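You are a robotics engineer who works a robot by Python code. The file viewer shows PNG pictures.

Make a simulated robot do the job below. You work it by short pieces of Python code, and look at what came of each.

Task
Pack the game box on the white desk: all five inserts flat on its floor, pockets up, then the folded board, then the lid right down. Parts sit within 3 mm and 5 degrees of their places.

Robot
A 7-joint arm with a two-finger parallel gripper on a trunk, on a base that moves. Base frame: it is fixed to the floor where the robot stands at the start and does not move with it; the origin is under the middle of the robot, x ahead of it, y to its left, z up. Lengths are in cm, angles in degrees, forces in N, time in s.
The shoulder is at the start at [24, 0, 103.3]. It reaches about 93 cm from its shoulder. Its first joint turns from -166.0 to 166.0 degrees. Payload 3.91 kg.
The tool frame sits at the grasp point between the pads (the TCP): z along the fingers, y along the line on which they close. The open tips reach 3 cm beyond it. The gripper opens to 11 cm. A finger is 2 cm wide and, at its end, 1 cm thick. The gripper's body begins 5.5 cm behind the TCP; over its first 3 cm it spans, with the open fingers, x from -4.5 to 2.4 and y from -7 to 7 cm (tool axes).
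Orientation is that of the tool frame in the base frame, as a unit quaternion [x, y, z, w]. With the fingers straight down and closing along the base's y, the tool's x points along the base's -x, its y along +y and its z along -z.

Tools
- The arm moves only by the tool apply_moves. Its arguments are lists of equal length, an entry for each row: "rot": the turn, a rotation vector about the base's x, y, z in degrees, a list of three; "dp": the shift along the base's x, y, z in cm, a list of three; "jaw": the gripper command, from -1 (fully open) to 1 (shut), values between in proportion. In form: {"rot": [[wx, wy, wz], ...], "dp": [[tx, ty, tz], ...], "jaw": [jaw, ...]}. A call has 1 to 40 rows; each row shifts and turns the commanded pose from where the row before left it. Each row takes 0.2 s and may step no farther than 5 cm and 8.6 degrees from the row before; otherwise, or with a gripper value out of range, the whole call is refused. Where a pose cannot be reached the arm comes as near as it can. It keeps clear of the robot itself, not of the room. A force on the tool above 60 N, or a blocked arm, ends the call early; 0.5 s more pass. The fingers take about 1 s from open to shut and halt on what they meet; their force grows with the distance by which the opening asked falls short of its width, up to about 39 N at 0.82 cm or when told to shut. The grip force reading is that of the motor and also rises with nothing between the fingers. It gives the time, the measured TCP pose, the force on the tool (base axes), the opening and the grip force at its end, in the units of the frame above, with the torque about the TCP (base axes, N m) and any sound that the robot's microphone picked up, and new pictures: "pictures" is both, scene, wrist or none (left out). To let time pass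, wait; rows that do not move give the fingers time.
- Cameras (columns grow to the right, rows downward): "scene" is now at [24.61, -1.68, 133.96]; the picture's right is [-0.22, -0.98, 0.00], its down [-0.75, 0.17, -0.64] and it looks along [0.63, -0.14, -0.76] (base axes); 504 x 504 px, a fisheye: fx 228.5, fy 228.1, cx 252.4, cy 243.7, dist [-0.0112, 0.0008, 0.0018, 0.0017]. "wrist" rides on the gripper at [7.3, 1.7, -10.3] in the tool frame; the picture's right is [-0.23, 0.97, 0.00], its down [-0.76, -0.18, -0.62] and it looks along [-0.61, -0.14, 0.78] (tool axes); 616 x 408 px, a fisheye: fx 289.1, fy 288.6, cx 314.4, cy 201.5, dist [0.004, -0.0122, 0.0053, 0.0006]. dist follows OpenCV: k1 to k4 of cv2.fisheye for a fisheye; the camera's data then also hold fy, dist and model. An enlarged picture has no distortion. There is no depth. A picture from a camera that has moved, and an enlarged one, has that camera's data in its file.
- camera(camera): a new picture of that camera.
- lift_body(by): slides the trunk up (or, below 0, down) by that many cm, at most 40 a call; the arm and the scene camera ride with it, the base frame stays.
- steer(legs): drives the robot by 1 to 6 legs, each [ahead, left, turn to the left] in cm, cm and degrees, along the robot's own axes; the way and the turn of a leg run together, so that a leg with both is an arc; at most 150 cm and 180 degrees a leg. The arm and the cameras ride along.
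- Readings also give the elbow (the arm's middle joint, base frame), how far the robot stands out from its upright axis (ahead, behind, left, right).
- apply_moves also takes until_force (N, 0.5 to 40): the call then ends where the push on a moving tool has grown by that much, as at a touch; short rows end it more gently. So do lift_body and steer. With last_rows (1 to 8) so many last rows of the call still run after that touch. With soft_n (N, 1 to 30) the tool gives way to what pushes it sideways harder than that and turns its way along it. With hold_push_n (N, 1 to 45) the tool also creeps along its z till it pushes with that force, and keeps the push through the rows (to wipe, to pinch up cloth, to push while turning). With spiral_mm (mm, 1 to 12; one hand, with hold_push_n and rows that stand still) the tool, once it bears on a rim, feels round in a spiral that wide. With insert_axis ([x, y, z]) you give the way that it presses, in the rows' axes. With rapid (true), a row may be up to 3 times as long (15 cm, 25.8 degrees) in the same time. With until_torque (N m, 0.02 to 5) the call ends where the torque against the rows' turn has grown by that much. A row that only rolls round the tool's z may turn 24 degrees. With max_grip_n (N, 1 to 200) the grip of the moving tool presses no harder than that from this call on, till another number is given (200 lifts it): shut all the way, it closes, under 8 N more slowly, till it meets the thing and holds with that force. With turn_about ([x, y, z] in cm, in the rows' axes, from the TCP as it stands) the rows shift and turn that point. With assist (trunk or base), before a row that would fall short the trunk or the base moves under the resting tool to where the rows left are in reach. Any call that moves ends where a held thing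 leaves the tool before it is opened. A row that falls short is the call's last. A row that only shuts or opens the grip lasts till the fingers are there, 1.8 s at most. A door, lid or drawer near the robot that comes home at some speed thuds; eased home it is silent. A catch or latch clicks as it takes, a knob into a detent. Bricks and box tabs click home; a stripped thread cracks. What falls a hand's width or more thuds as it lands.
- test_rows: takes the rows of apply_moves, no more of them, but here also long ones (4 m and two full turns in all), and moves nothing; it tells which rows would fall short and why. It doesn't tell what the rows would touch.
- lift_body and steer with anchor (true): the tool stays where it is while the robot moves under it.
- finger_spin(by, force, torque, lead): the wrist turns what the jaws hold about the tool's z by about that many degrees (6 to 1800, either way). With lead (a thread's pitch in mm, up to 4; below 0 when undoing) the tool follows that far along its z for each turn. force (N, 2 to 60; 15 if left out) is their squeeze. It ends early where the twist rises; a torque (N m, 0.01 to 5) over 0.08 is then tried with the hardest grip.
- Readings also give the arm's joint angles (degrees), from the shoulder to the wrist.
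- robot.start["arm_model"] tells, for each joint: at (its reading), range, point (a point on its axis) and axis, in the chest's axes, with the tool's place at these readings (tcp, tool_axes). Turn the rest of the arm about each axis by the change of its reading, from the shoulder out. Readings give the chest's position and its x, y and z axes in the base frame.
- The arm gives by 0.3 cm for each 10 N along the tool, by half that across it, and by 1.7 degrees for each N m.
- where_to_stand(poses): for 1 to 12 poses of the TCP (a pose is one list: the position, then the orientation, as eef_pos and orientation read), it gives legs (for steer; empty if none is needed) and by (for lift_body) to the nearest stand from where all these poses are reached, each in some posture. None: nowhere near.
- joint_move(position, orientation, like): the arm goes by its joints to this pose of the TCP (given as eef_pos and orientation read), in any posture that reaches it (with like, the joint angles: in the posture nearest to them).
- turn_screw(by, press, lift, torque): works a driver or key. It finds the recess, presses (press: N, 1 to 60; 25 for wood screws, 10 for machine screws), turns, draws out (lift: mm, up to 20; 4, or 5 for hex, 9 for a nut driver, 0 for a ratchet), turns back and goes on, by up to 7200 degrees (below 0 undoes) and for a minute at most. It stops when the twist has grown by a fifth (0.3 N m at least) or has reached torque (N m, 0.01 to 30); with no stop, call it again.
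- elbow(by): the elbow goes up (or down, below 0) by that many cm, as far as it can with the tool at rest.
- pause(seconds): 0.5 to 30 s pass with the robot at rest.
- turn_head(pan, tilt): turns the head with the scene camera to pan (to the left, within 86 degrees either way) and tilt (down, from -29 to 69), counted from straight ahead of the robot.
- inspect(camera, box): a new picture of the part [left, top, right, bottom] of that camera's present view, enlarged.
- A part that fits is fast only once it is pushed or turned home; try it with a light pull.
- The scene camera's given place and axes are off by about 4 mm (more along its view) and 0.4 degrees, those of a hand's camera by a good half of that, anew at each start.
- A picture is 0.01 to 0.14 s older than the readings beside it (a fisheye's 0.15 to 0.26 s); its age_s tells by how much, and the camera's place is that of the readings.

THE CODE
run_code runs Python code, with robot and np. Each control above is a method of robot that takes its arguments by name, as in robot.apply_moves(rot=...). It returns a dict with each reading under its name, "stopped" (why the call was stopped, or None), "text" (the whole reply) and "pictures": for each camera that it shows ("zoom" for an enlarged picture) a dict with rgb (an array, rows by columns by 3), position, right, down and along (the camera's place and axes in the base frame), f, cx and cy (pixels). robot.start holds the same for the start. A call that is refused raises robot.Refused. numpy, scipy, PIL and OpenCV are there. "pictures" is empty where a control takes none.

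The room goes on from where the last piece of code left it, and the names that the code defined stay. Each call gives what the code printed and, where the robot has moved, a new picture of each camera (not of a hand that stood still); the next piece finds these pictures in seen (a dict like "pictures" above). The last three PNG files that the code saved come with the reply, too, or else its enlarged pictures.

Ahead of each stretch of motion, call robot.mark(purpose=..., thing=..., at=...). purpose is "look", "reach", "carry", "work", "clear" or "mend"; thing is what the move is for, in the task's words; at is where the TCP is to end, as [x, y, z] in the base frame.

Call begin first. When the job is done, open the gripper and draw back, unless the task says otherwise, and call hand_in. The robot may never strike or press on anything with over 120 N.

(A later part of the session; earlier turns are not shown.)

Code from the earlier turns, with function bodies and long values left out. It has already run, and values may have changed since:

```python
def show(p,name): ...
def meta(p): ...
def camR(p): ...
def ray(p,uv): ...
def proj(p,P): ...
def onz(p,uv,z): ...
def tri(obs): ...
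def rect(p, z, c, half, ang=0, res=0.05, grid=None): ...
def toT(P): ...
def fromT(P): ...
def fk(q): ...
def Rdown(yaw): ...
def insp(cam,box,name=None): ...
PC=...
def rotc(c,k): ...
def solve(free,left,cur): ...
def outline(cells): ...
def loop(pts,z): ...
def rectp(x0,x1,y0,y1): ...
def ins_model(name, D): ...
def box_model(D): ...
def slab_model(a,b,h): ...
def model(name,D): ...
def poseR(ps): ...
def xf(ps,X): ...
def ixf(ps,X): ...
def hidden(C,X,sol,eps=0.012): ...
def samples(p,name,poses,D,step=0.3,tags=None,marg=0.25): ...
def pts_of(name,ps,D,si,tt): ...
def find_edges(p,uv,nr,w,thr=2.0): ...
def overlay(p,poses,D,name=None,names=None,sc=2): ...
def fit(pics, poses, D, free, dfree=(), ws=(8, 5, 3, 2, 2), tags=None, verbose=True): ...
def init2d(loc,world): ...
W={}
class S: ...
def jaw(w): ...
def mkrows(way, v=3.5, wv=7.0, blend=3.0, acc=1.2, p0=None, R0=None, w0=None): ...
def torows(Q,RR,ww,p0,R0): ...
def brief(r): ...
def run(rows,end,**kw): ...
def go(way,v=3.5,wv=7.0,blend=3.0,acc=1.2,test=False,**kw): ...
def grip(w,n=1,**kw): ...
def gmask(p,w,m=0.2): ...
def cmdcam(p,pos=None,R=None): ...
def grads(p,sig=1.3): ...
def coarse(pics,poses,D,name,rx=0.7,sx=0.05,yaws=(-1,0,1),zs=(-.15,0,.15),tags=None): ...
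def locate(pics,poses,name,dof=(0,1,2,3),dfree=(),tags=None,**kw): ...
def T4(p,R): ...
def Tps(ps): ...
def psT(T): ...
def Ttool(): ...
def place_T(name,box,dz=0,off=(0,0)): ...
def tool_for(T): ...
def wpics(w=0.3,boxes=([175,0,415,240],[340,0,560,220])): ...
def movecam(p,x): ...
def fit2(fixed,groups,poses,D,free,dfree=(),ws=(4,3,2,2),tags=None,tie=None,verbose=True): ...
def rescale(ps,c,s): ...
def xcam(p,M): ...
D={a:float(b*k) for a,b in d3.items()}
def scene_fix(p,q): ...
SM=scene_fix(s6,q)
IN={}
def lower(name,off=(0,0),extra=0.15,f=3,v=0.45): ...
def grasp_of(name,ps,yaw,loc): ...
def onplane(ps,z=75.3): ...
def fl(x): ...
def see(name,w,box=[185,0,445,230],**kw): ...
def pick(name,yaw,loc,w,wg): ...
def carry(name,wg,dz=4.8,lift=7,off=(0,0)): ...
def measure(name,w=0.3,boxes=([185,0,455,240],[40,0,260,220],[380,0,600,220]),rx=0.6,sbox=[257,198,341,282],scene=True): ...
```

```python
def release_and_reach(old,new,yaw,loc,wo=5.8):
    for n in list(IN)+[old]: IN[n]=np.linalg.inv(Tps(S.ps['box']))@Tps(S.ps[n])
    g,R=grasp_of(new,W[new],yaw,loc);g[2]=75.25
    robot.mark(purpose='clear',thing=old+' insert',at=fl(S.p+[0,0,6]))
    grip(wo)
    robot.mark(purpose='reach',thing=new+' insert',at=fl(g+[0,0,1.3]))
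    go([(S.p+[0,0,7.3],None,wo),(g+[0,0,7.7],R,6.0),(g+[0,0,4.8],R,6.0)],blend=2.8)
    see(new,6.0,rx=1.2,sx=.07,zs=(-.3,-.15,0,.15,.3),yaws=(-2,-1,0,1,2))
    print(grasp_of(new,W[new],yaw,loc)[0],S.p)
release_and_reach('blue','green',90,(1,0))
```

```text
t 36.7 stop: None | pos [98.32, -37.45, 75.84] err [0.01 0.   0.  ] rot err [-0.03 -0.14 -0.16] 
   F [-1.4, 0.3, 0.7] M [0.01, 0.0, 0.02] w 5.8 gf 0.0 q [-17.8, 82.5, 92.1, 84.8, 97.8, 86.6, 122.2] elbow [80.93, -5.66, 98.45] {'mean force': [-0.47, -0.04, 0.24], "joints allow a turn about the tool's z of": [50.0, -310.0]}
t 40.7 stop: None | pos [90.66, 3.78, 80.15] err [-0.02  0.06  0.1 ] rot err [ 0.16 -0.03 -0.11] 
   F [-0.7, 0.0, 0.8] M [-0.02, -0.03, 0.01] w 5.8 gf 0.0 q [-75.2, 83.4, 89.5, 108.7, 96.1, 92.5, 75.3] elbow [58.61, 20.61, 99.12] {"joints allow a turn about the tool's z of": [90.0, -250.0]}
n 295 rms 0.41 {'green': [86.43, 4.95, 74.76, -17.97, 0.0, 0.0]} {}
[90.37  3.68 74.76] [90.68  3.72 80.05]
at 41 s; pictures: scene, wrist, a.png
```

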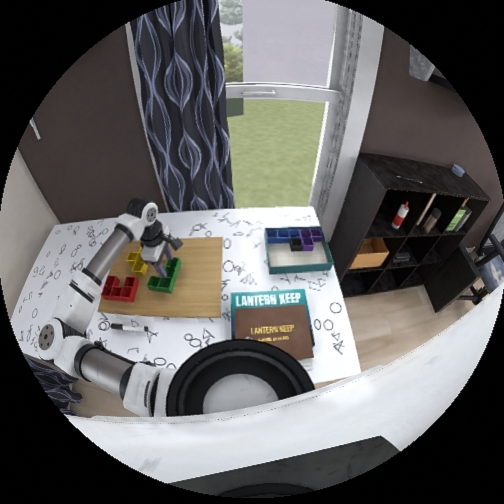

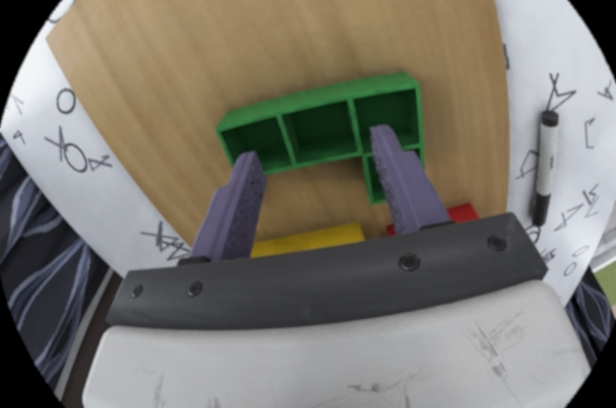

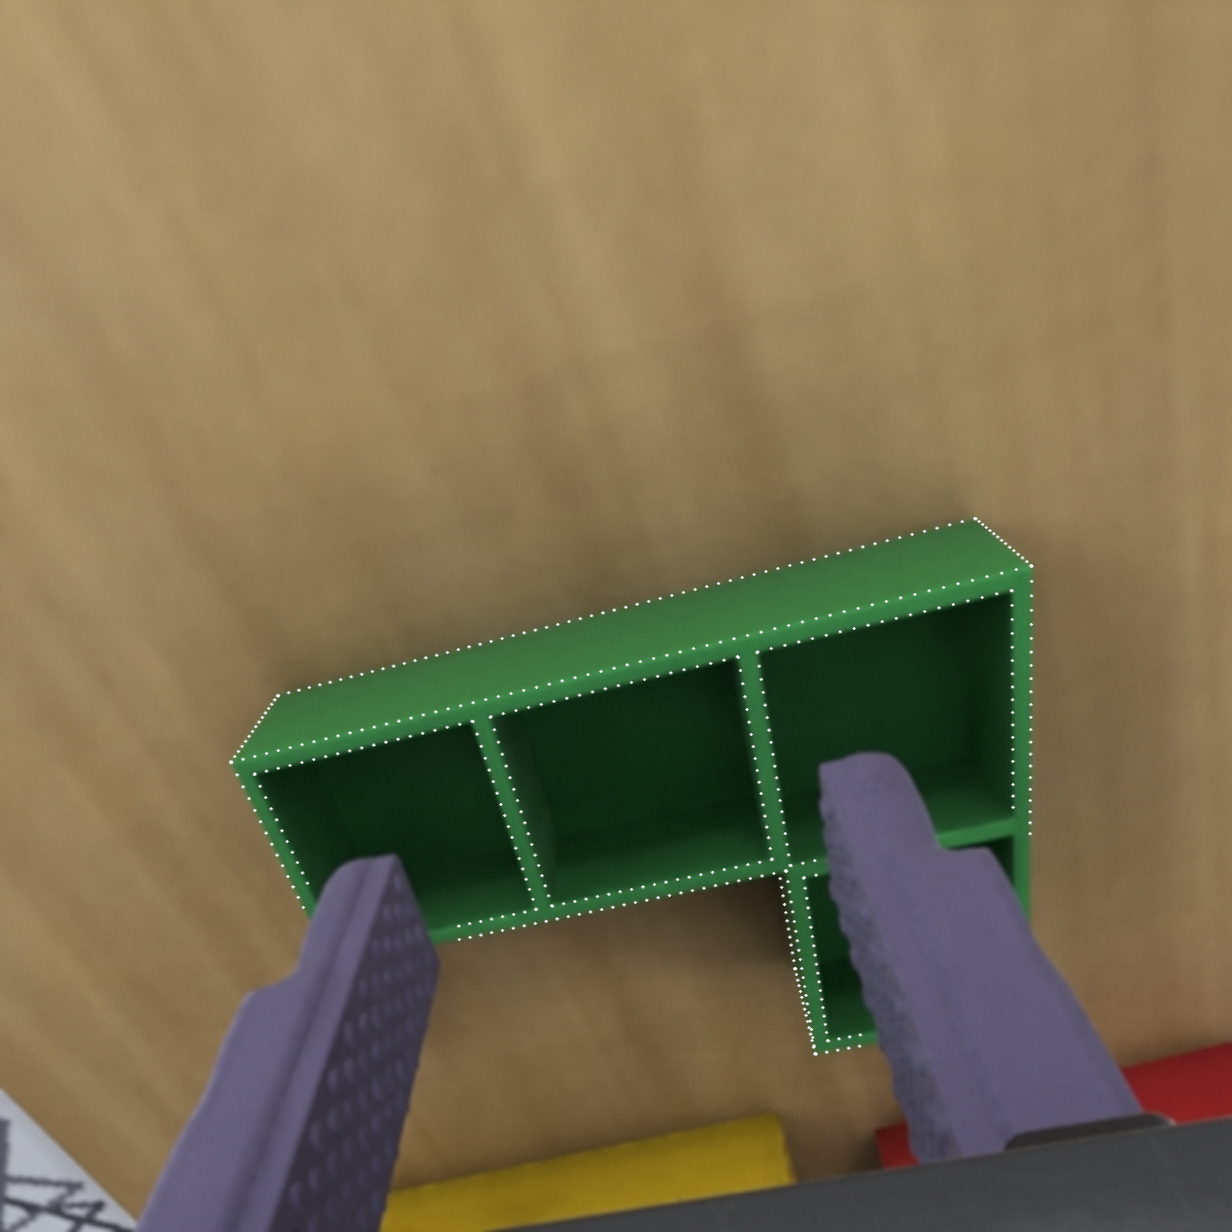

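```python
if pick('green',90,(1,0),6.0,4.4):
    ps=carry('green',4.4)
```

```text
t 43.0 stop: None | pos [90.43, 3.77, 76.05] err [0.06 0.09 0.04] rot err [-0.03 -0.16 -0.01] 
   F [-0.1, 0.0, -0.1] M [0.04, 0.01, -0.01] w 5.51 gf 0.0 q [-75.6, 80.8, 93.8, 108.3, 99.9, 89.3, 74.8] elbow [58.13, 20.6, 97.61] {"joints allow a turn about the tool's z of": [90.0, -250.0]}
t 44.0 stop: None | pos [90.42, 3.77, 76.05] err [0.05 0.09 0.04] rot err [-0.03 -0.16 -0.01] 
   F [-0.5, -0.1, -0.4] M [0.03, 0.02, -0.02] w 4.41 gf 18.6 q [-75.6, 80.8, 93.8, 108.3, 99.9, 89.3, 74.8] elbow [58.13, 20.6, 97.61] {'mean force': [-0.15, -0.13, -0.01], "joints allow a turn about the tool's z of": [90.0, -250.0]}
n 218 rms 0.53 {'green': [86.46, 4.9, 75.17, -18.1, 0.17, -0.06]} {}
t 48.7 stop: None | pos [88.12, -48.15, 80.31] err [-0.02  0.15  0.11] rot err [0.05 0.12 0.2 ] 
   F [-1.1, 0.1, -1.7] M [0.02, -0.03, 0.01] w 4.41 gf 18.5 q [-6.3, 84.4, 88.3, 92.3, 95.6, 92.1, 13.3] elbow [81.89, -12.56, 100.0] {"joints allow a turn about the tool's z of": [150.0, -190.0]}
n 480 rms 0.44 {'green': [84.12, -47.69, 79.39, -9.5, 0.21, -0.16]} {}
n 511 rms 0.39 {'box': [91.79, -41.09, 75.54, -9.72, -0.07, -0.22]} {}
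off its place (wrist): [-0.24  0.48  4.83  0.22  0.28  0.06]
   purple [-0.04 -0.03  0.   -0.    0.15  0.12]
   blue [ 0.09 -0.15  0.03 -0.77 -0.16  0.13]
n 2537 rms 0.40 {'green': [84.11, -47.69, 79.37, -9.53, 0.13, -0.19], 'box': [91.79, -41.1, 75.56, -9.69, 0.01, -0.17], 'purple': [92.38, -49.62, 74.58, -9.8, 0.08, -0.1], 'blue': [99.17, -34.26, 74.67, -99.71, -0.09, 0.24]} {}
off its place (both): [-0.25  0.49  4.8   0.16  0.11 -0.02]
   purple [-0.05 -0.03  0.01 -0.11  0.06  0.07]
   blue [-0.09 -0.29  0.14 -0.02 -0.25  0.08]
at 49 s; pictures: scene, wrist, b.png, a.png
```

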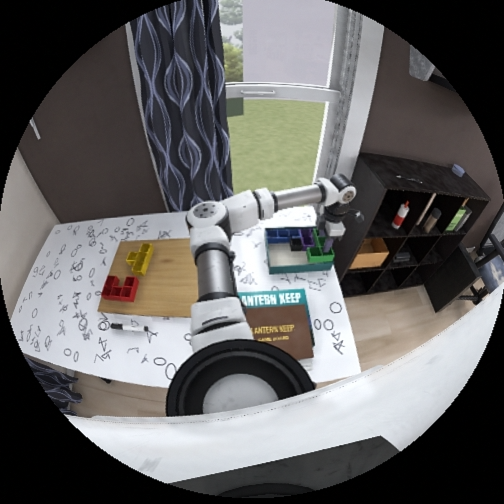

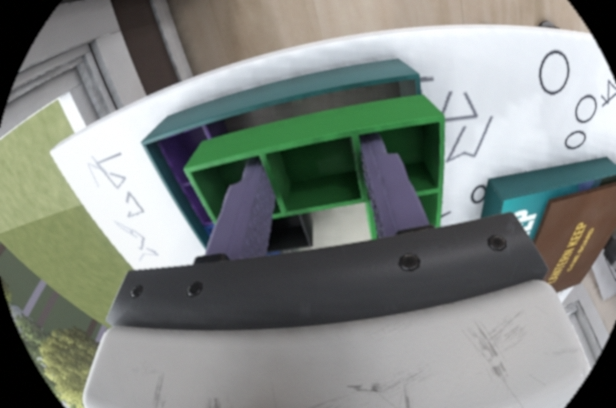

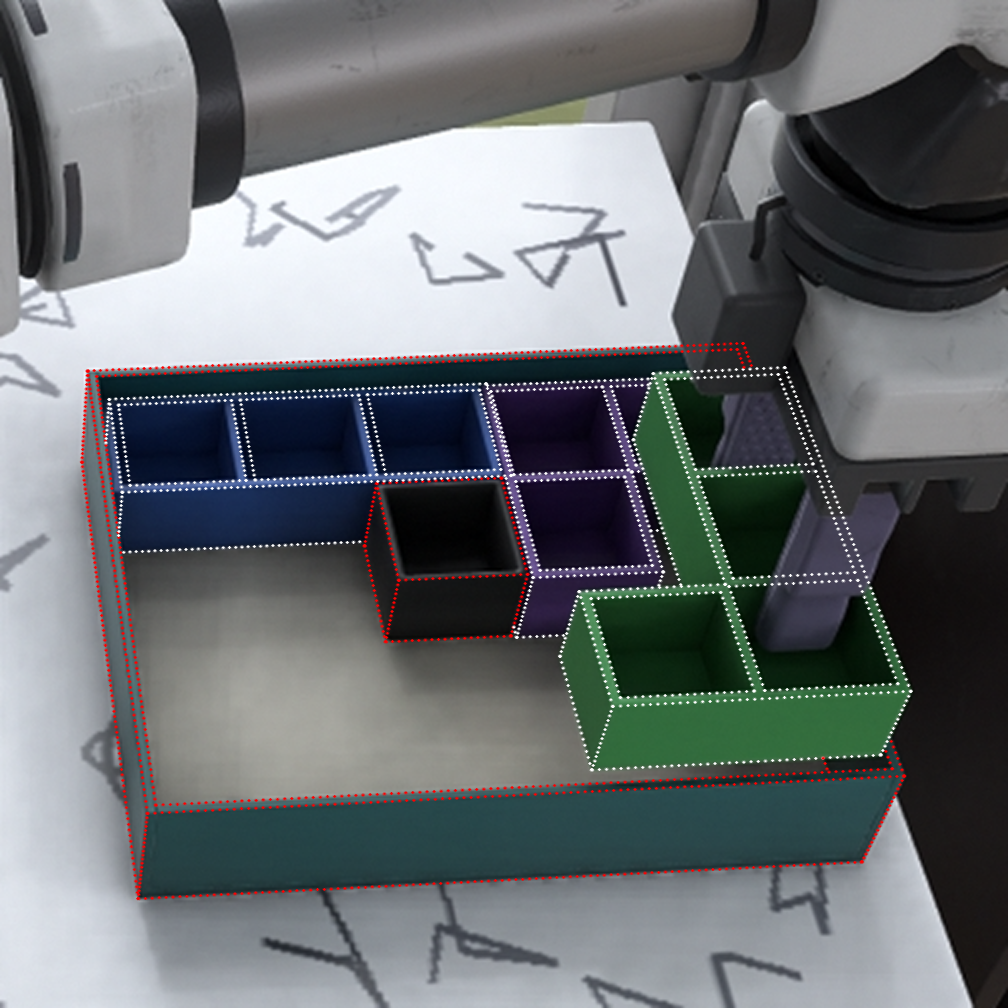

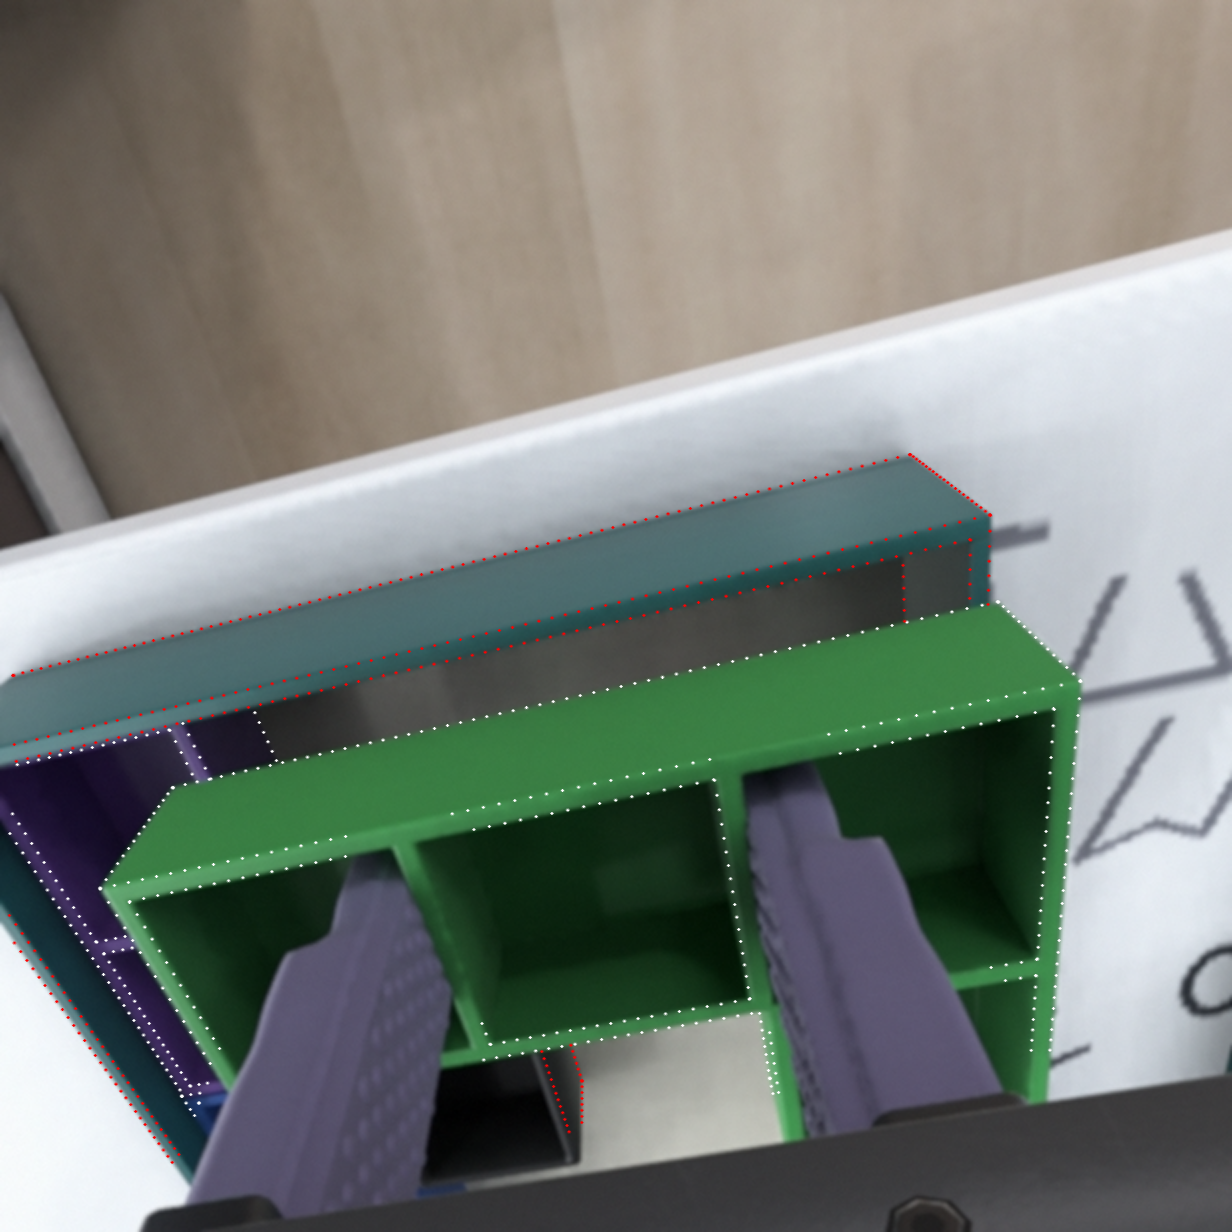

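```python
def lineup_and_lower(name,off=(0,0),tol=0.17):
    p,R=tool_for(place_T(name,W['box'],4.35,off))
    go([(p,R,0)],v=0.5,acc=0.5)
    ps=measure(name,4.4);e=S.err(ps,name)
    if np.hypot(e[0]-off[0],e[1]-off[1])<tol and abs(e[3])<0.5:
        lower(name,off=off,extra=0.1);ps=measure(name,4.4)
    return ps
ps=lineup_and_lower('green',(-0.03,-0.02))
```

```text
t 49.8 stop: None | pos [88.13, -48.71, 79.94] err [-0.14  0.14  0.19] rot err [0.13 0.31 0.29] 
   F [0.0, 0.0, -0.6] M [-0.01, -0.02, 0.01] w 4.41 gf 18.2 q [-5.4, 84.1, 88.6, 91.2, 95.9, 91.7, 13.6] elbow [82.04, -13.08, 99.84] {"joints allow a turn about the tool's z of": [150.0, -190.0]}
n 479 rms 0.44 {'green': [84.25, -48.24, 78.95, -9.58, 0.25, -0.25]} {}
n 500 rms 0.38 {'box': [91.85, -41.13, 75.54, -9.9, -0.34, -0.19]} {}
off its place (wrist): [-0.03 -0.03  4.4   0.33  0.59 -0.05]
   purple [-0.04 -0.02  0.   -0.07  0.15  0.12]
Traceback (most recent call last):
  File "code33", line 9, in <module>
    ps=lineup_and_lower('green',(-0.03,-0.02))
  File "code33", line 5, in lineup_and_lower
    ps=measure(name,4.4);e=S.err(ps,name)
  File "code29", line 21, in measure
    q=coarse(wp,ps,D,n,rx=.2,sx=.04,zs=(0,),yaws=(-1,0,1));q,_=fit(wp,q,D,{n:[0,1,3]},ws=(3,2),verbose=False);ps[n]=q[n];print('  ',n,err(ps,n))
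  File "code18", line 21, in coarse
    k=sc.argmax()
      ^^^^^^^^^
AttributeError: 'int' object has no attribute 'argmax'
at 50 s; pictures: scene, wrist, 099_zoom.png, 100_zoom.png, 101_zoom.png
```

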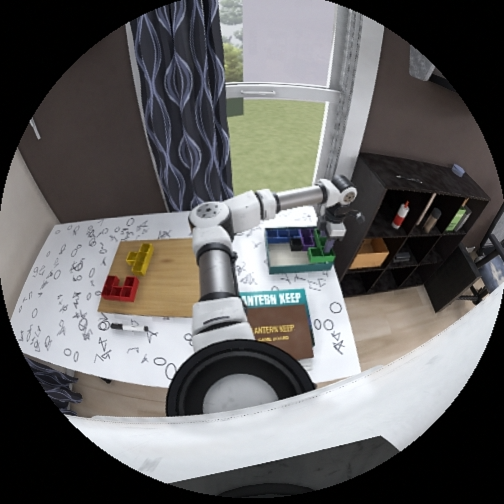

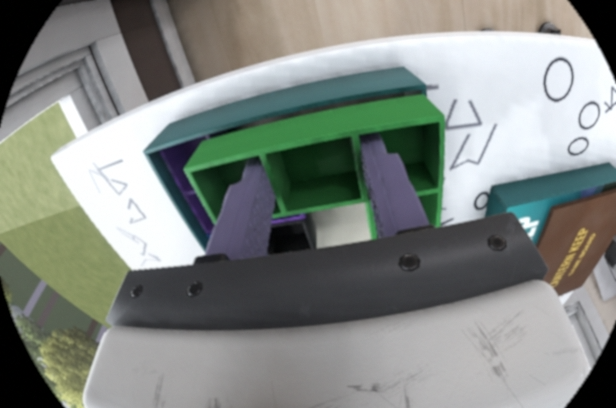

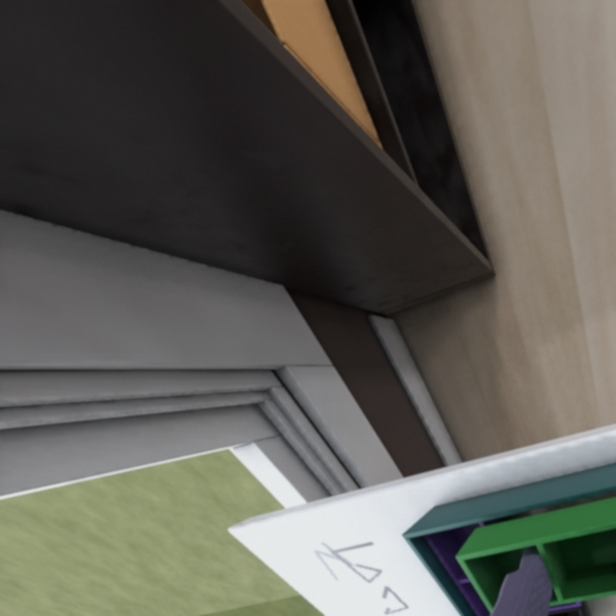

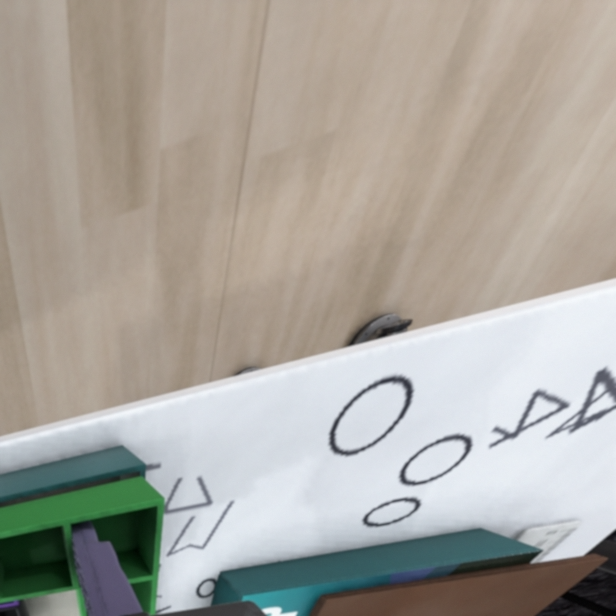

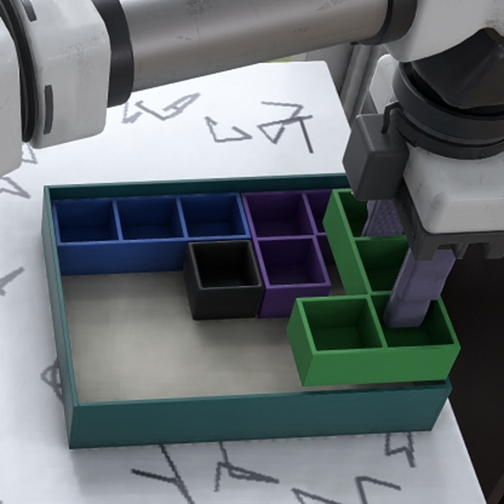

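```python
def err(ps,n):
    e=psT(np.linalg.inv(Tps(ps['box']))@Tps(ps[n])@np.linalg.inv(place_T(n,np.zeros(6))))
    cm=np.r_[np.mean(PC[n],0)*D['P'],0,1]
    e[:3]=((np.linalg.inv(Tps(ps['box']))@Tps(ps[n])-place_T(n,np.zeros(6)))@cm)[:3];return e
def full(ps):
    ps=dict(ps)
    for n,T in IN.items(): ps[n]=psT(Tps(ps['box'])@T)
    return ps
def measure(name,w=0.3,boxes=([185,0,455,240],[90,0,290,220],[380,0,580,220]),rx=0.6,sbox=[257,198,341,282]):
    wp=wpics(w,boxes)
    b=np.array(W['box']);b[4:]=0.0;b[2]=75.55;b[3]=-9.65
    ps=full({name:psT(Ttool()@S.hold),'box':b})
    ps=locate(wp,ps,name,dof=range(6),rx=.2)
    ps=full(coarse(wp,ps,D,'box',rx=rx,sx=.06,zs=(-.3,-.15,0,.15,.3),yaws=(-1.2,-.6,0,.6,1.2)))
    ps,_=fit(wp,ps,D,{'box':range(4)},ws=(5,4),verbose=False);ps=full(ps)
    ps,_=fit(wp,ps,D,{'box':range(6)},ws=(4,3,2));ps=full(ps)
    print('off its place (wrist):',err(ps,name))
    S.sp=insp('scene',sbox)
    sp=xcam(S.sp,SM);q=coarse([sp],ps,D,'box',rx=1.2,sx=.05,zs=(0,),yaws=(-.6,-.3,0,.3,.6));q,_=fit([sp],full(q),D,{'box':range(6)},ws=(4,3,2),verbose=False)
    sp=xcam(sp,Tps(ps['box'])@np.linalg.inv(Tps(q['box'])))
    fr={name:range(6),'box':range(6)};fr.update({n:[0,1,3] for n in IN})
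    ps,_,gl=fit2(wp,[[sp]],ps,D,fr,ws=(3,2,2));print('off its place (both):',err(ps,name));overlay(gl[0][0],ps,D,'b.png')
    for n in IN: print('  ',n,err(ps,n))
    W['box']=ps['box'];S.hold=np.linalg.inv(Ttool())@Tps(ps[name])
    overlay(wp[0],ps,D,'a.png');S.wp=wp;S.ps=ps;S.err=err;return ps
wsh=cmdcam(insp('wrist',[40,0,260,220]));print('shelf corner',toT(onz(wsh,[(494,273),(385,316)],0)),'desk corner',toT(onz(wsh,[(229,529),(616,432)],71.25)))
wlid=gmask(cmdcam(insp('wrist',[470,140,616,300],'c.png')),4.4)
ps=measure('green',4.4);e=err(ps,'green')
if np.hypot(e[0],e[1])<0.17:
    lower('green',off=(-0.03,-0.02),extra=0.1);ps=measure('green',4.4)
```

```text
shelf corner [[110.4  -61.69   0.  ]
 [138.17 -61.35   0.  ]] desk corner [[121.93 -38.05  71.25]
 [ 92.71 -37.73  71.25]]
n 444 rms 0.43 {'green': [84.25, -48.24, 78.94, -9.59, 0.18, -0.16]} {}
n 475 rms 0.32 {'box': [91.84, -41.13, 75.55, -9.89, -0.3, -0.19]} {}
off its place (wrist): [-0.04 -0.02  4.39  0.3   0.48  0.03]
n 2513 rms 0.37 {'green': [84.24, -48.23, 78.92, -9.66, 0.02, -0.18], 'box': [91.85, -41.13, 75.57, -9.84, -0.11, -0.16], 'purple': [92.41, -49.66, 74.58, -9.92, -0.15, -0.06], 'blue': [99.39, -34.09, 74.58, -99.83, -0.05, 0.47]} {}
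off its place (both): [-0.07 -0.01  4.35  0.18  0.13 -0.02]
   purple [-0.06 -0.03  0.01 -0.09 -0.04  0.1 ]
   blue [ 0.01 -0.05  0.03  0.   -0.36  0.11]
STOPPED stopped in row 11: the force on the tool changed by as much as was asked; the commanded pose now lies on the row's line, as far along as the tool got aim was [ 88.3  -48.87  75.3 ]
t 52.7 stop: stopped in row 11: the force on the tool changed by as much as was asked; the commanded pose now lies on the row's line, as far along as the tool got | pos [88.09, -48.81, 75.5] err [0. 0. 0.] rot err [-0.06 -0.03 -0.1 ] 
   F [-0.1, 1.1, 0.1] M [-0.01, 0.05, -0.03] w 4.41 gf 18.6 q [-5.3, 81.3, 92.1, 90.4, 99.2, 88.0, 14.2] elbow [81.78, -13.44, 97.95] {"joints allow a turn about the tool's z of": [150.0, -200.0], 'stopped in row 11': "the force on the tool changed by as much as was asked; the commanded pose now lies on the row's line, as far along as the tool got"}
n 193 rms 0.49 {'green': [84.14, -48.04, 74.78, -9.28, 0.96, 1.29]} {}
n 389 rms 0.29 {'box': [91.64, -40.98, 75.62, -9.61, 0.4, -0.13]} {}
off its place (wrist): [-0.01  0.09  0.12  0.33  0.55  1.41]
n 2130 rms 0.52 {'green': [84.13, -48.09, 74.86, -8.99, 1.43, 0.67], 'box': [91.64, -40.98, 75.62, -9.58, 0.48, -0.13], 'purple': [92.23, -49.48, 74.61, -9.63, 0.55, -0.0], 'blue': [99.13, -33.89, 74.58, -99.61, 0.01, -0.24]} {}
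off its place (both): [-0.02  0.06  0.15  0.59  0.95  0.8 ]
   purple [-0.07 -0.01  0.01 -0.04  0.08  0.13]
   blue [ 0.   -0.04  0.04 -0.03 -0.24  0.14]
at 53 s; pictures: scene, wrist, c.png, b.png, a.png
```

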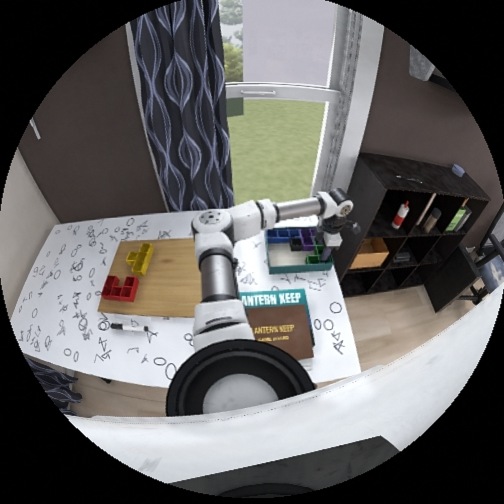

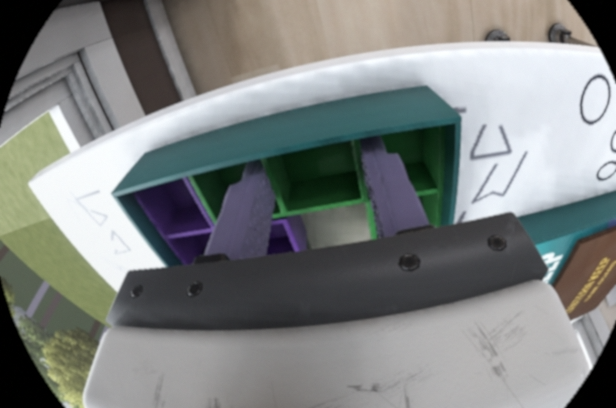

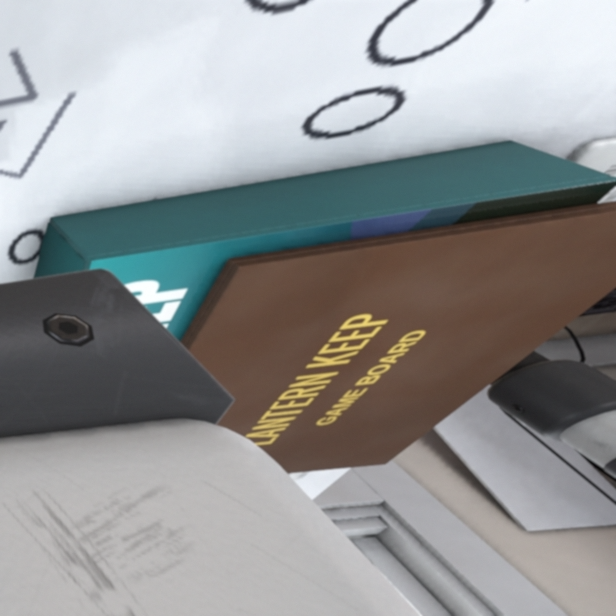

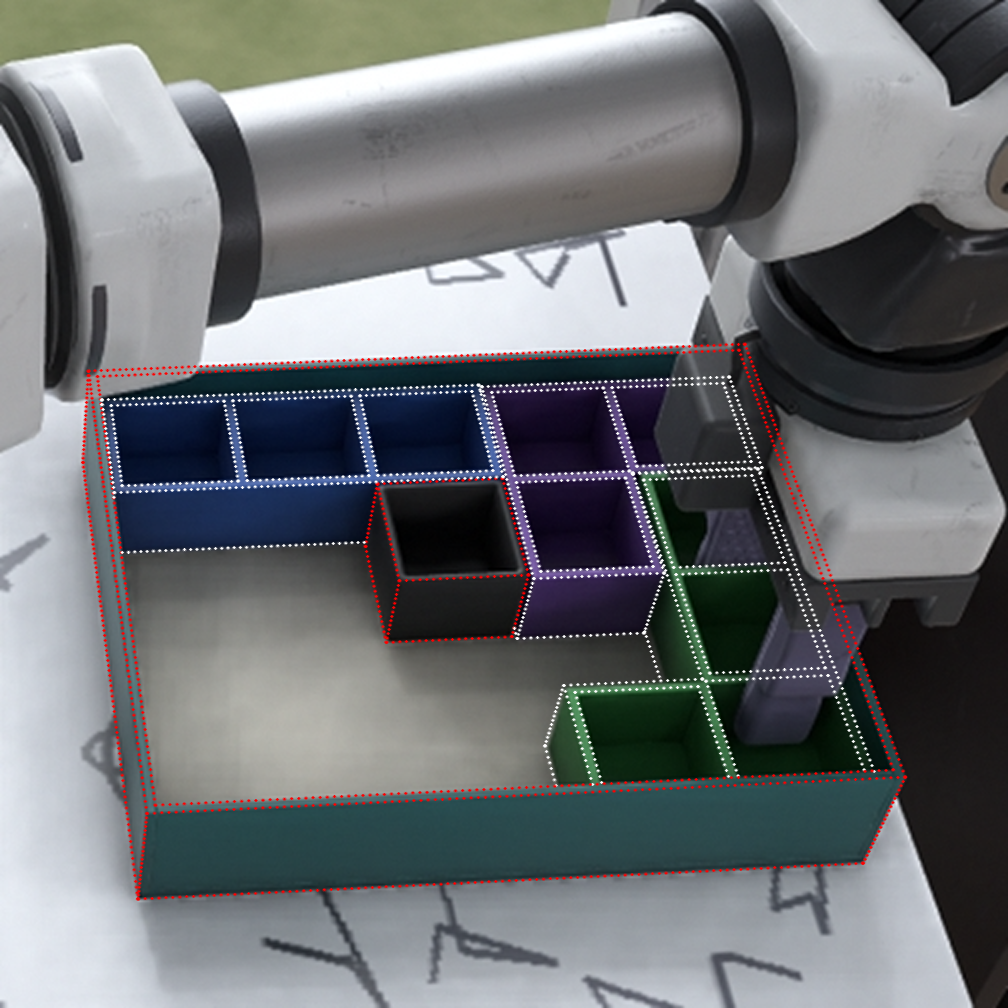

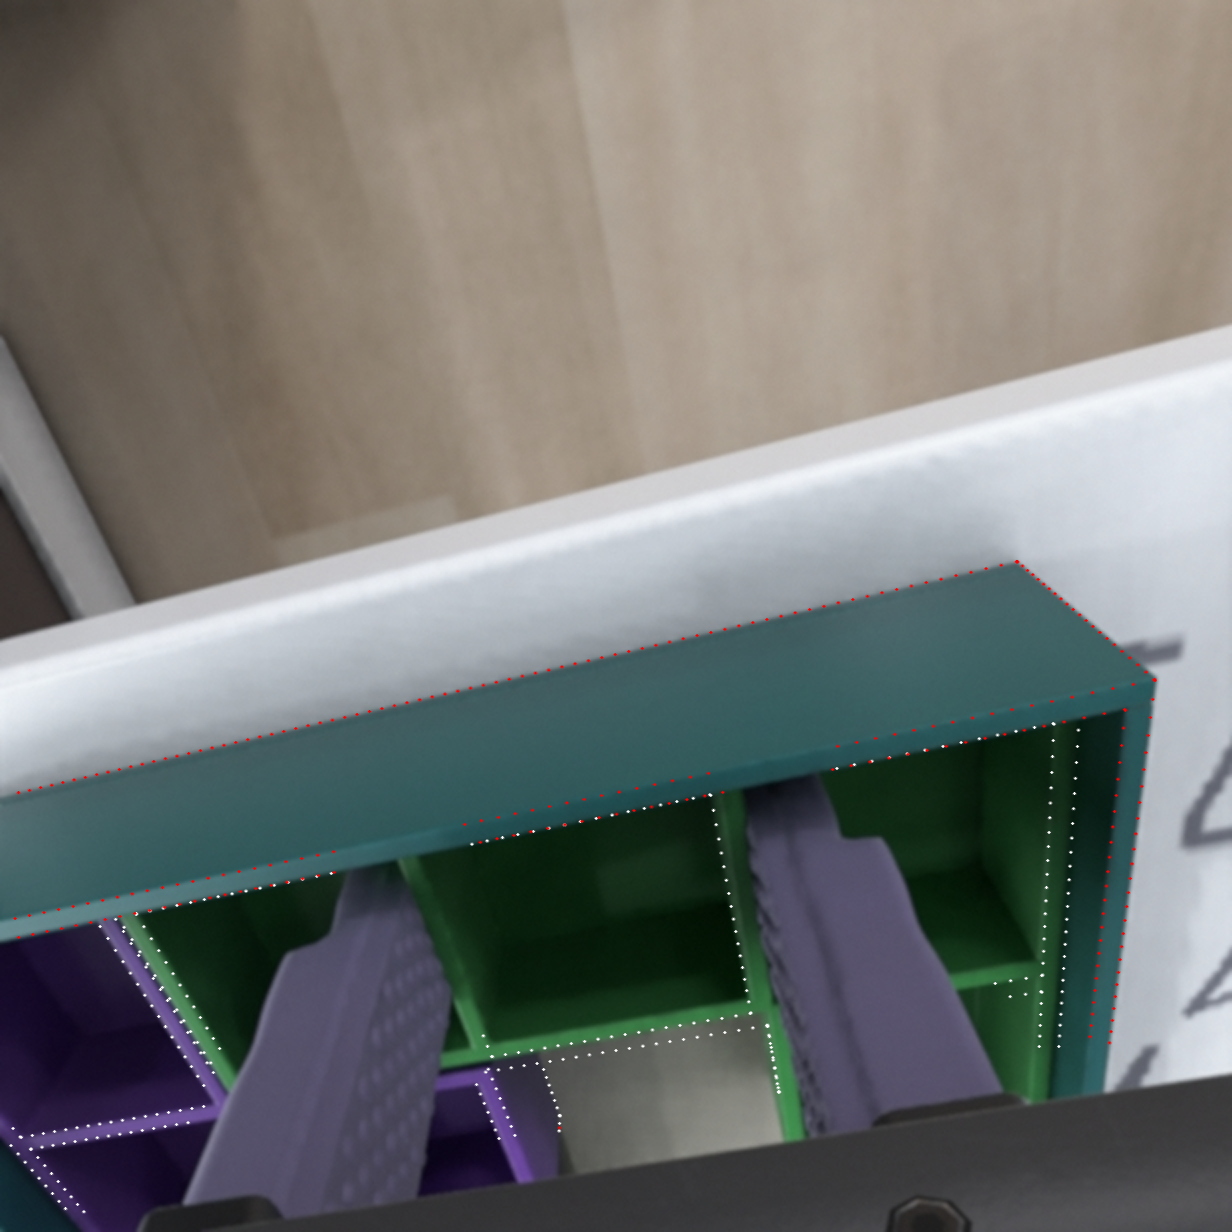

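```python
S.ps['green']=psT(place_T('green',S.ps['box'],0,(-0.05,-0.02)))
g,R=grasp_of('red',W['red'],180,(0,1))
go([(S.p+[0,0,7.3],None,5.8),(g+[0,0,7.7],R,6.0),(g+[0,0,1],R,6.0)],blend=2.8,test=True)
W['red'][:2]-=[0.3,0.1]
release_and_reach('green','red',180,(0,1))
```

```text
28 every row is in reach
t 53.5 stop: None | pos [88.32, -48.73, 75.43] err [ 0.23  0.08 -0.07] rot err [-0.06 -0.03 -0.1 ] 
   F [-0.5, -0.9, 0.5] M [0.01, -0.02, 0.02] w 5.82 gf 0.1 q [-5.5, 81.2, 92.1, 90.5, 99.2, 88.0, 14.3] elbow [81.92, -12.82, 97.72] {'mean force': [0.13, 0.01, 0.2], "joints allow a turn about the tool's z of": [150.0, -200.0]}
t 59.1 stop: None | pos [86.29, 22.86, 80.15] err [ 0.19 -0.06  0.1 ] rot err [ 0.24  0.09 -0.16] 
   F [0.6, 0.5, -0.3] M [0.0, -0.03, -0.01] w 5.82 gf 0.0 q [-89.1, 83.0, 87.6, 94.6, 97.0, 93.0, 7.1] elbow [50.21, 22.59, 99.29] {"joints allow a turn about the tool's z of": [160.0, -180.0]}
n 272 rms 0.47 {'red': [85.2, 19.19, 75.64, -11.92, 0.0, 0.0]} {}
[86.05 23.24 75.64] [86.1  22.92 80.05]
at 59 s; pictures: scene, wrist, a.png
```

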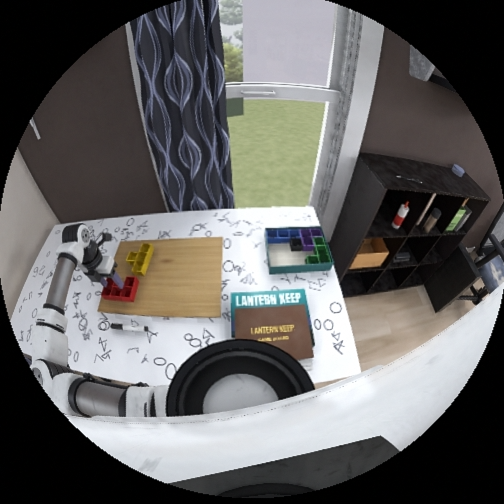

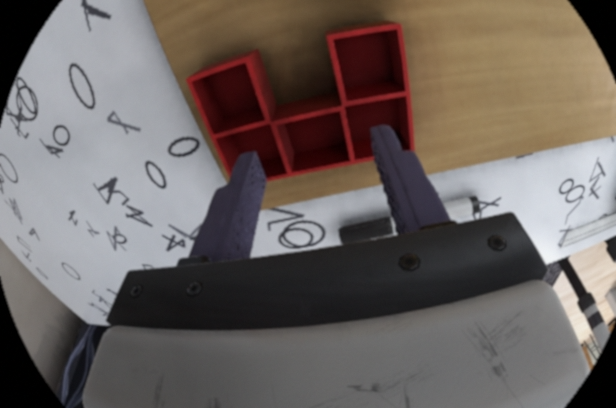

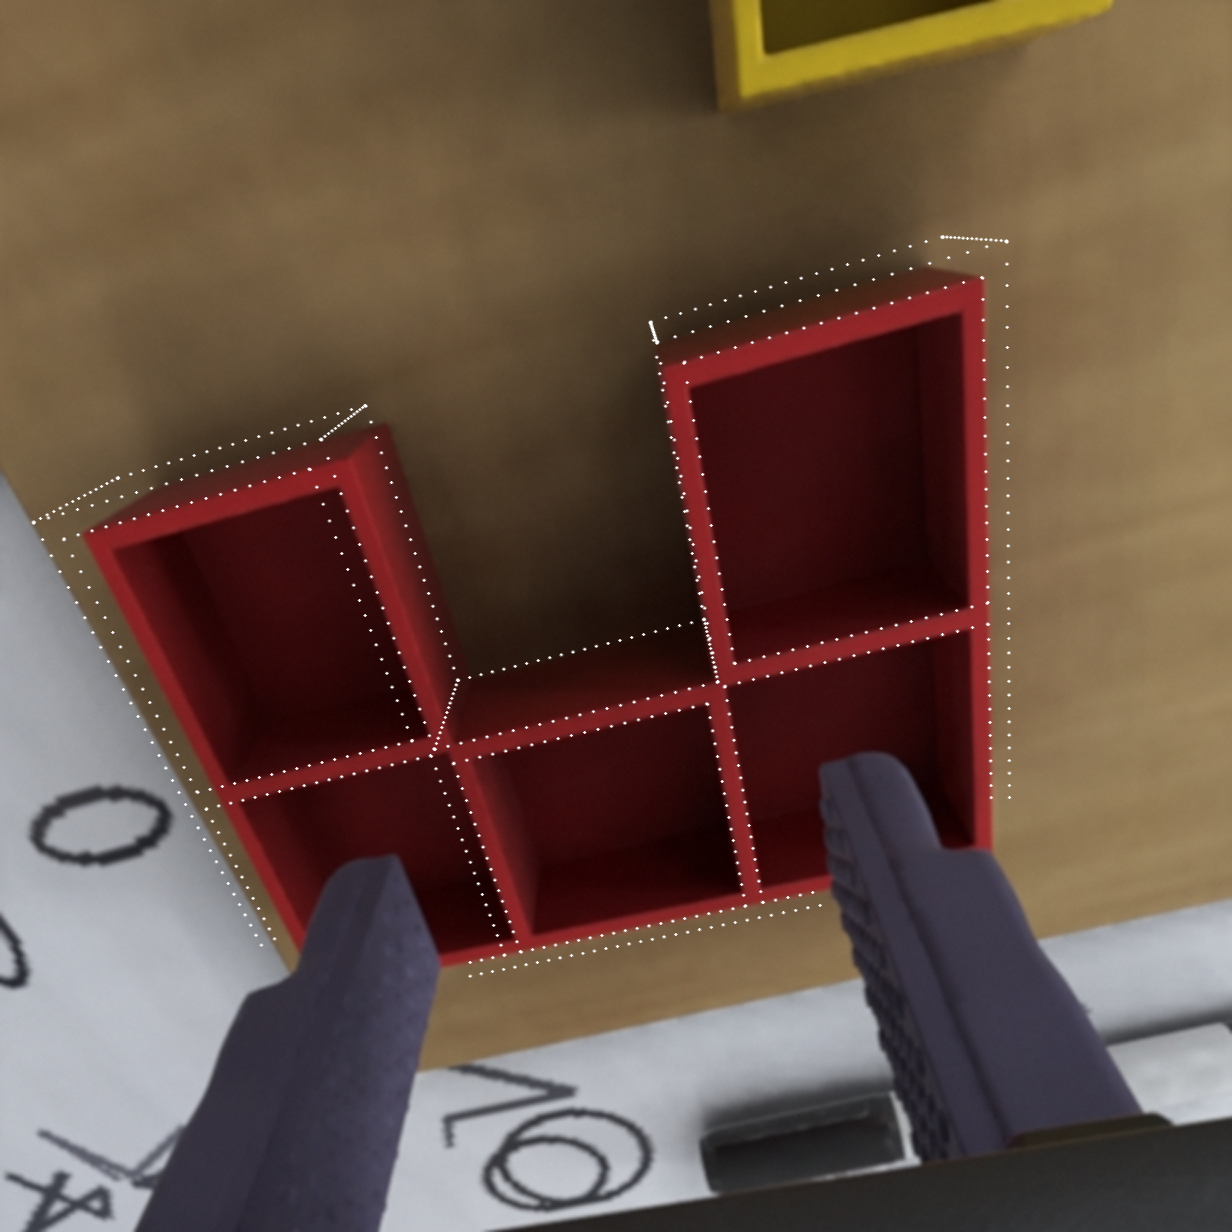

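```python
W['red'][2]=75.0
see('red',5.9,rx=1.0,sx=.07,zs=np.arange(-.75,.5,.15),yaws=(-1,0,1))
print(grasp_of('red',W['red'],180,(0,1))[0],S.p)
```

```text
n 440 rms 0.48 {'red': [84.83, 19.25, 74.59, -11.91, 0.0, 0.0]} {}
[85.68 23.3  74.59] [86.1  22.92 80.05]
at 59 s; pictures: a.png
```

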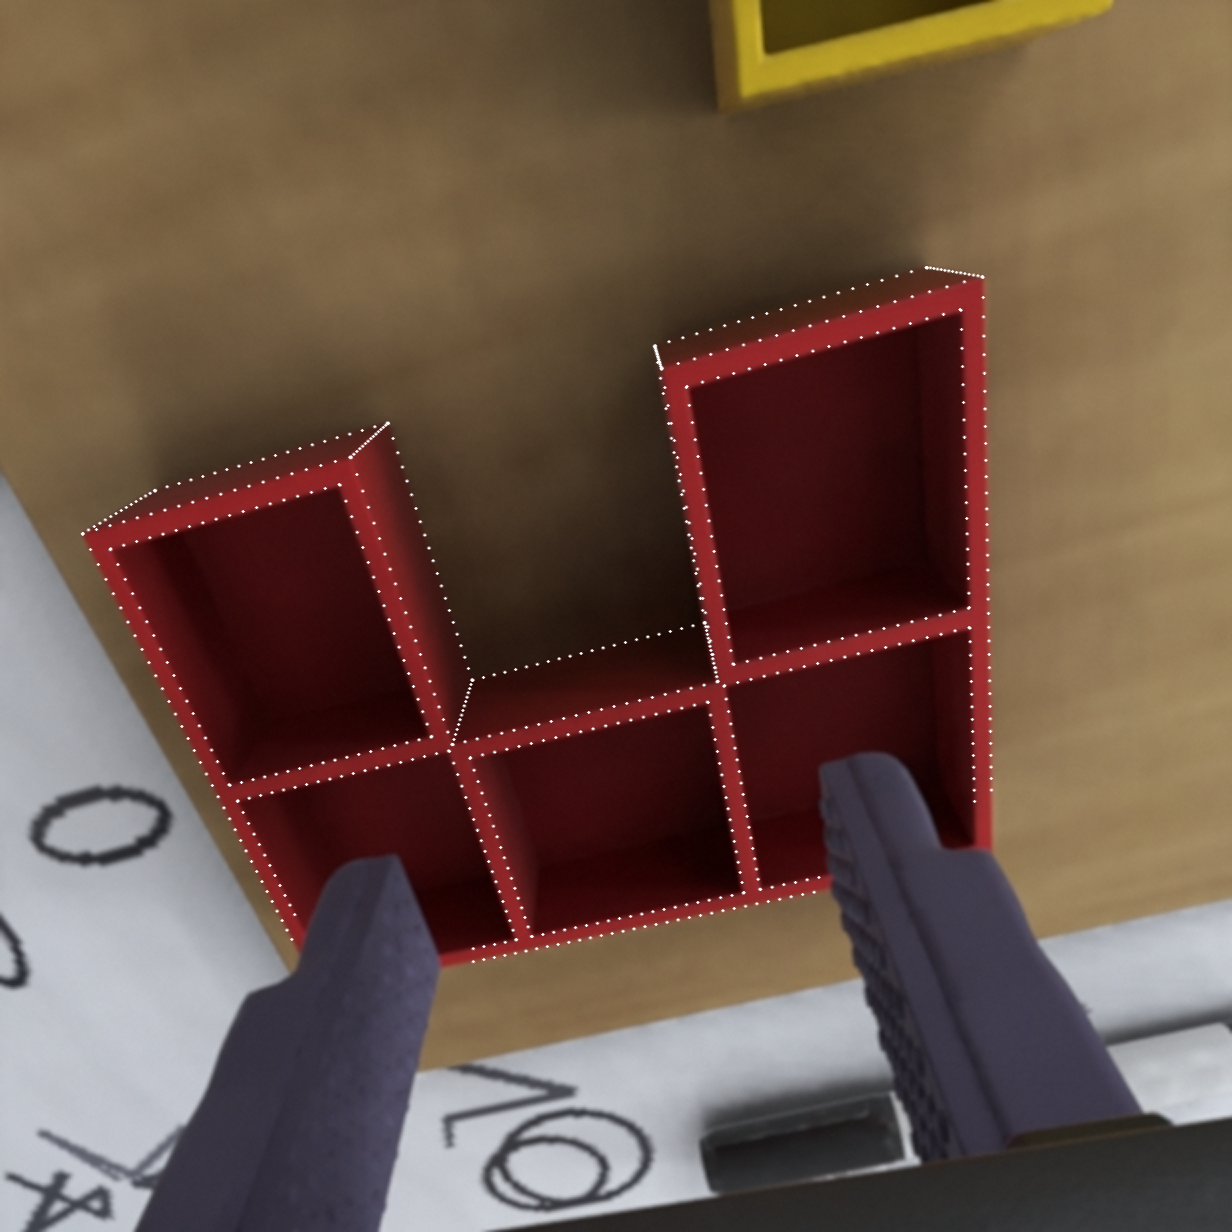

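```python
def go(way,v=3.5,wv=7.0,blend=3.0,acc=1.2,test=False,settle=None,**kw):
    rows,end=mkrows(way,v,wv,blend,acc)
    if settle is None: settle='until_force' not in kw
    if settle:
        rows['rot'].append([0,0,0]);rows['dp'].append([0,0,0]);rows['jaw'].append(rows['jaw'][-1])
    if test: print(len(rows['dp']),robot.test_rows(**rows)['text']);return
    return run(rows,end,**kw)
W['red'][2]=75.0
W['box']=np.array([91.7,-41.0,75.58,-9.65,0,0])
if pick('red',180,(0,1),6.0,4.4):
    ps=carry('red',4.4,dz=4.6)
```

```text
t 61.3 stop: None | pos [85.87, 23.35, 76.24] err [ 0.19  0.05 -0.01] rot err [ 0.24  0.09 -0.03] 
   F [-0.3, 0.5, -0.8] M [0.0, -0.03, 0.02] w 5.51 gf 0.0 q [-89.9, 80.4, 90.8, 94.1, 99.9, 90.0, 7.5] elbow [49.65, 22.39, 97.12] {"joints allow a turn about the tool's z of": [160.0, -190.0]}
t 62.3 stop: None | pos [85.87, 23.35, 76.24] err [ 0.19  0.05 -0.01] rot err [ 0.24  0.09 -0.03] 
   F [0.3, -1.0, -0.2] M [-0.02, 0.01, -0.05] w 4.41 gf 18.8 q [-89.8, 80.4, 90.8, 94.1, 99.8, 90.0, 7.5] elbow [49.65, 22.39, 97.12] {'mean force': [-0.03, 0.25, 0.33], "joints allow a turn about the tool's z of": [160.0, -190.0]}
n 378 rms 0.47 {'red': [84.92, 19.26, 75.15, -11.88, -0.4, -0.02]} {}
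t 67.1 stop: None | pos [91.09, -32.47, 80.34] err [ 0.05 -0.05  0.05] rot err [-0.23  0.1  -0.14] 
   F [0.2, -0.7, -0.9] M [0.03, 0.03, -0.05] w 4.41 gf 18.7 q [-29.2, 84.7, 89.8, 105.1, 95.0, 92.0, 23.9] elbow [78.99, 1.58, 100.12] {"joints allow a turn about the tool's z of": [140.0, -200.0]}
n 777 rms 0.55 {'red': [87.0, -31.81, 79.22, -99.64, -0.11, -0.41]} {}
n 358 rms 0.59 {'box': [91.58, -40.75, 75.54, -9.35, -0.56, 0.22]} {}
off its place (wrist): [ 0.27 -0.22  4.67 -0.3   0.97 -0.32]
n 2947 rms 0.53 {'red': [87.0, -31.81, 79.21, -99.65, -0.06, -0.33], 'box': [91.6, -40.76, 75.58, -9.3, -0.02, 0.41], 'purple': [92.23, -49.26, 74.52, -9.3, -0.49, 0.35], 'blue': [99.05, -33.61, 74.66, -99.19, 0.36, 0.8], 'green': [84.12, -47.94, 74.43, -9.26, -0.56, 0.22]} {}
off its place (both): [ 0.21 -0.19  4.59 -0.36  0.34 -0.47]
   purple [-0.08 -0.02  0.04 -0.   -0.47 -0.06]
   blue [-0.01 -0.03  0.05  0.11 -0.78 -0.05]
   green [-0.01 -0.02 -0.04  0.05 -0.54 -0.19]
at 67 s; pictures: scene, wrist, b.png, a.png
```

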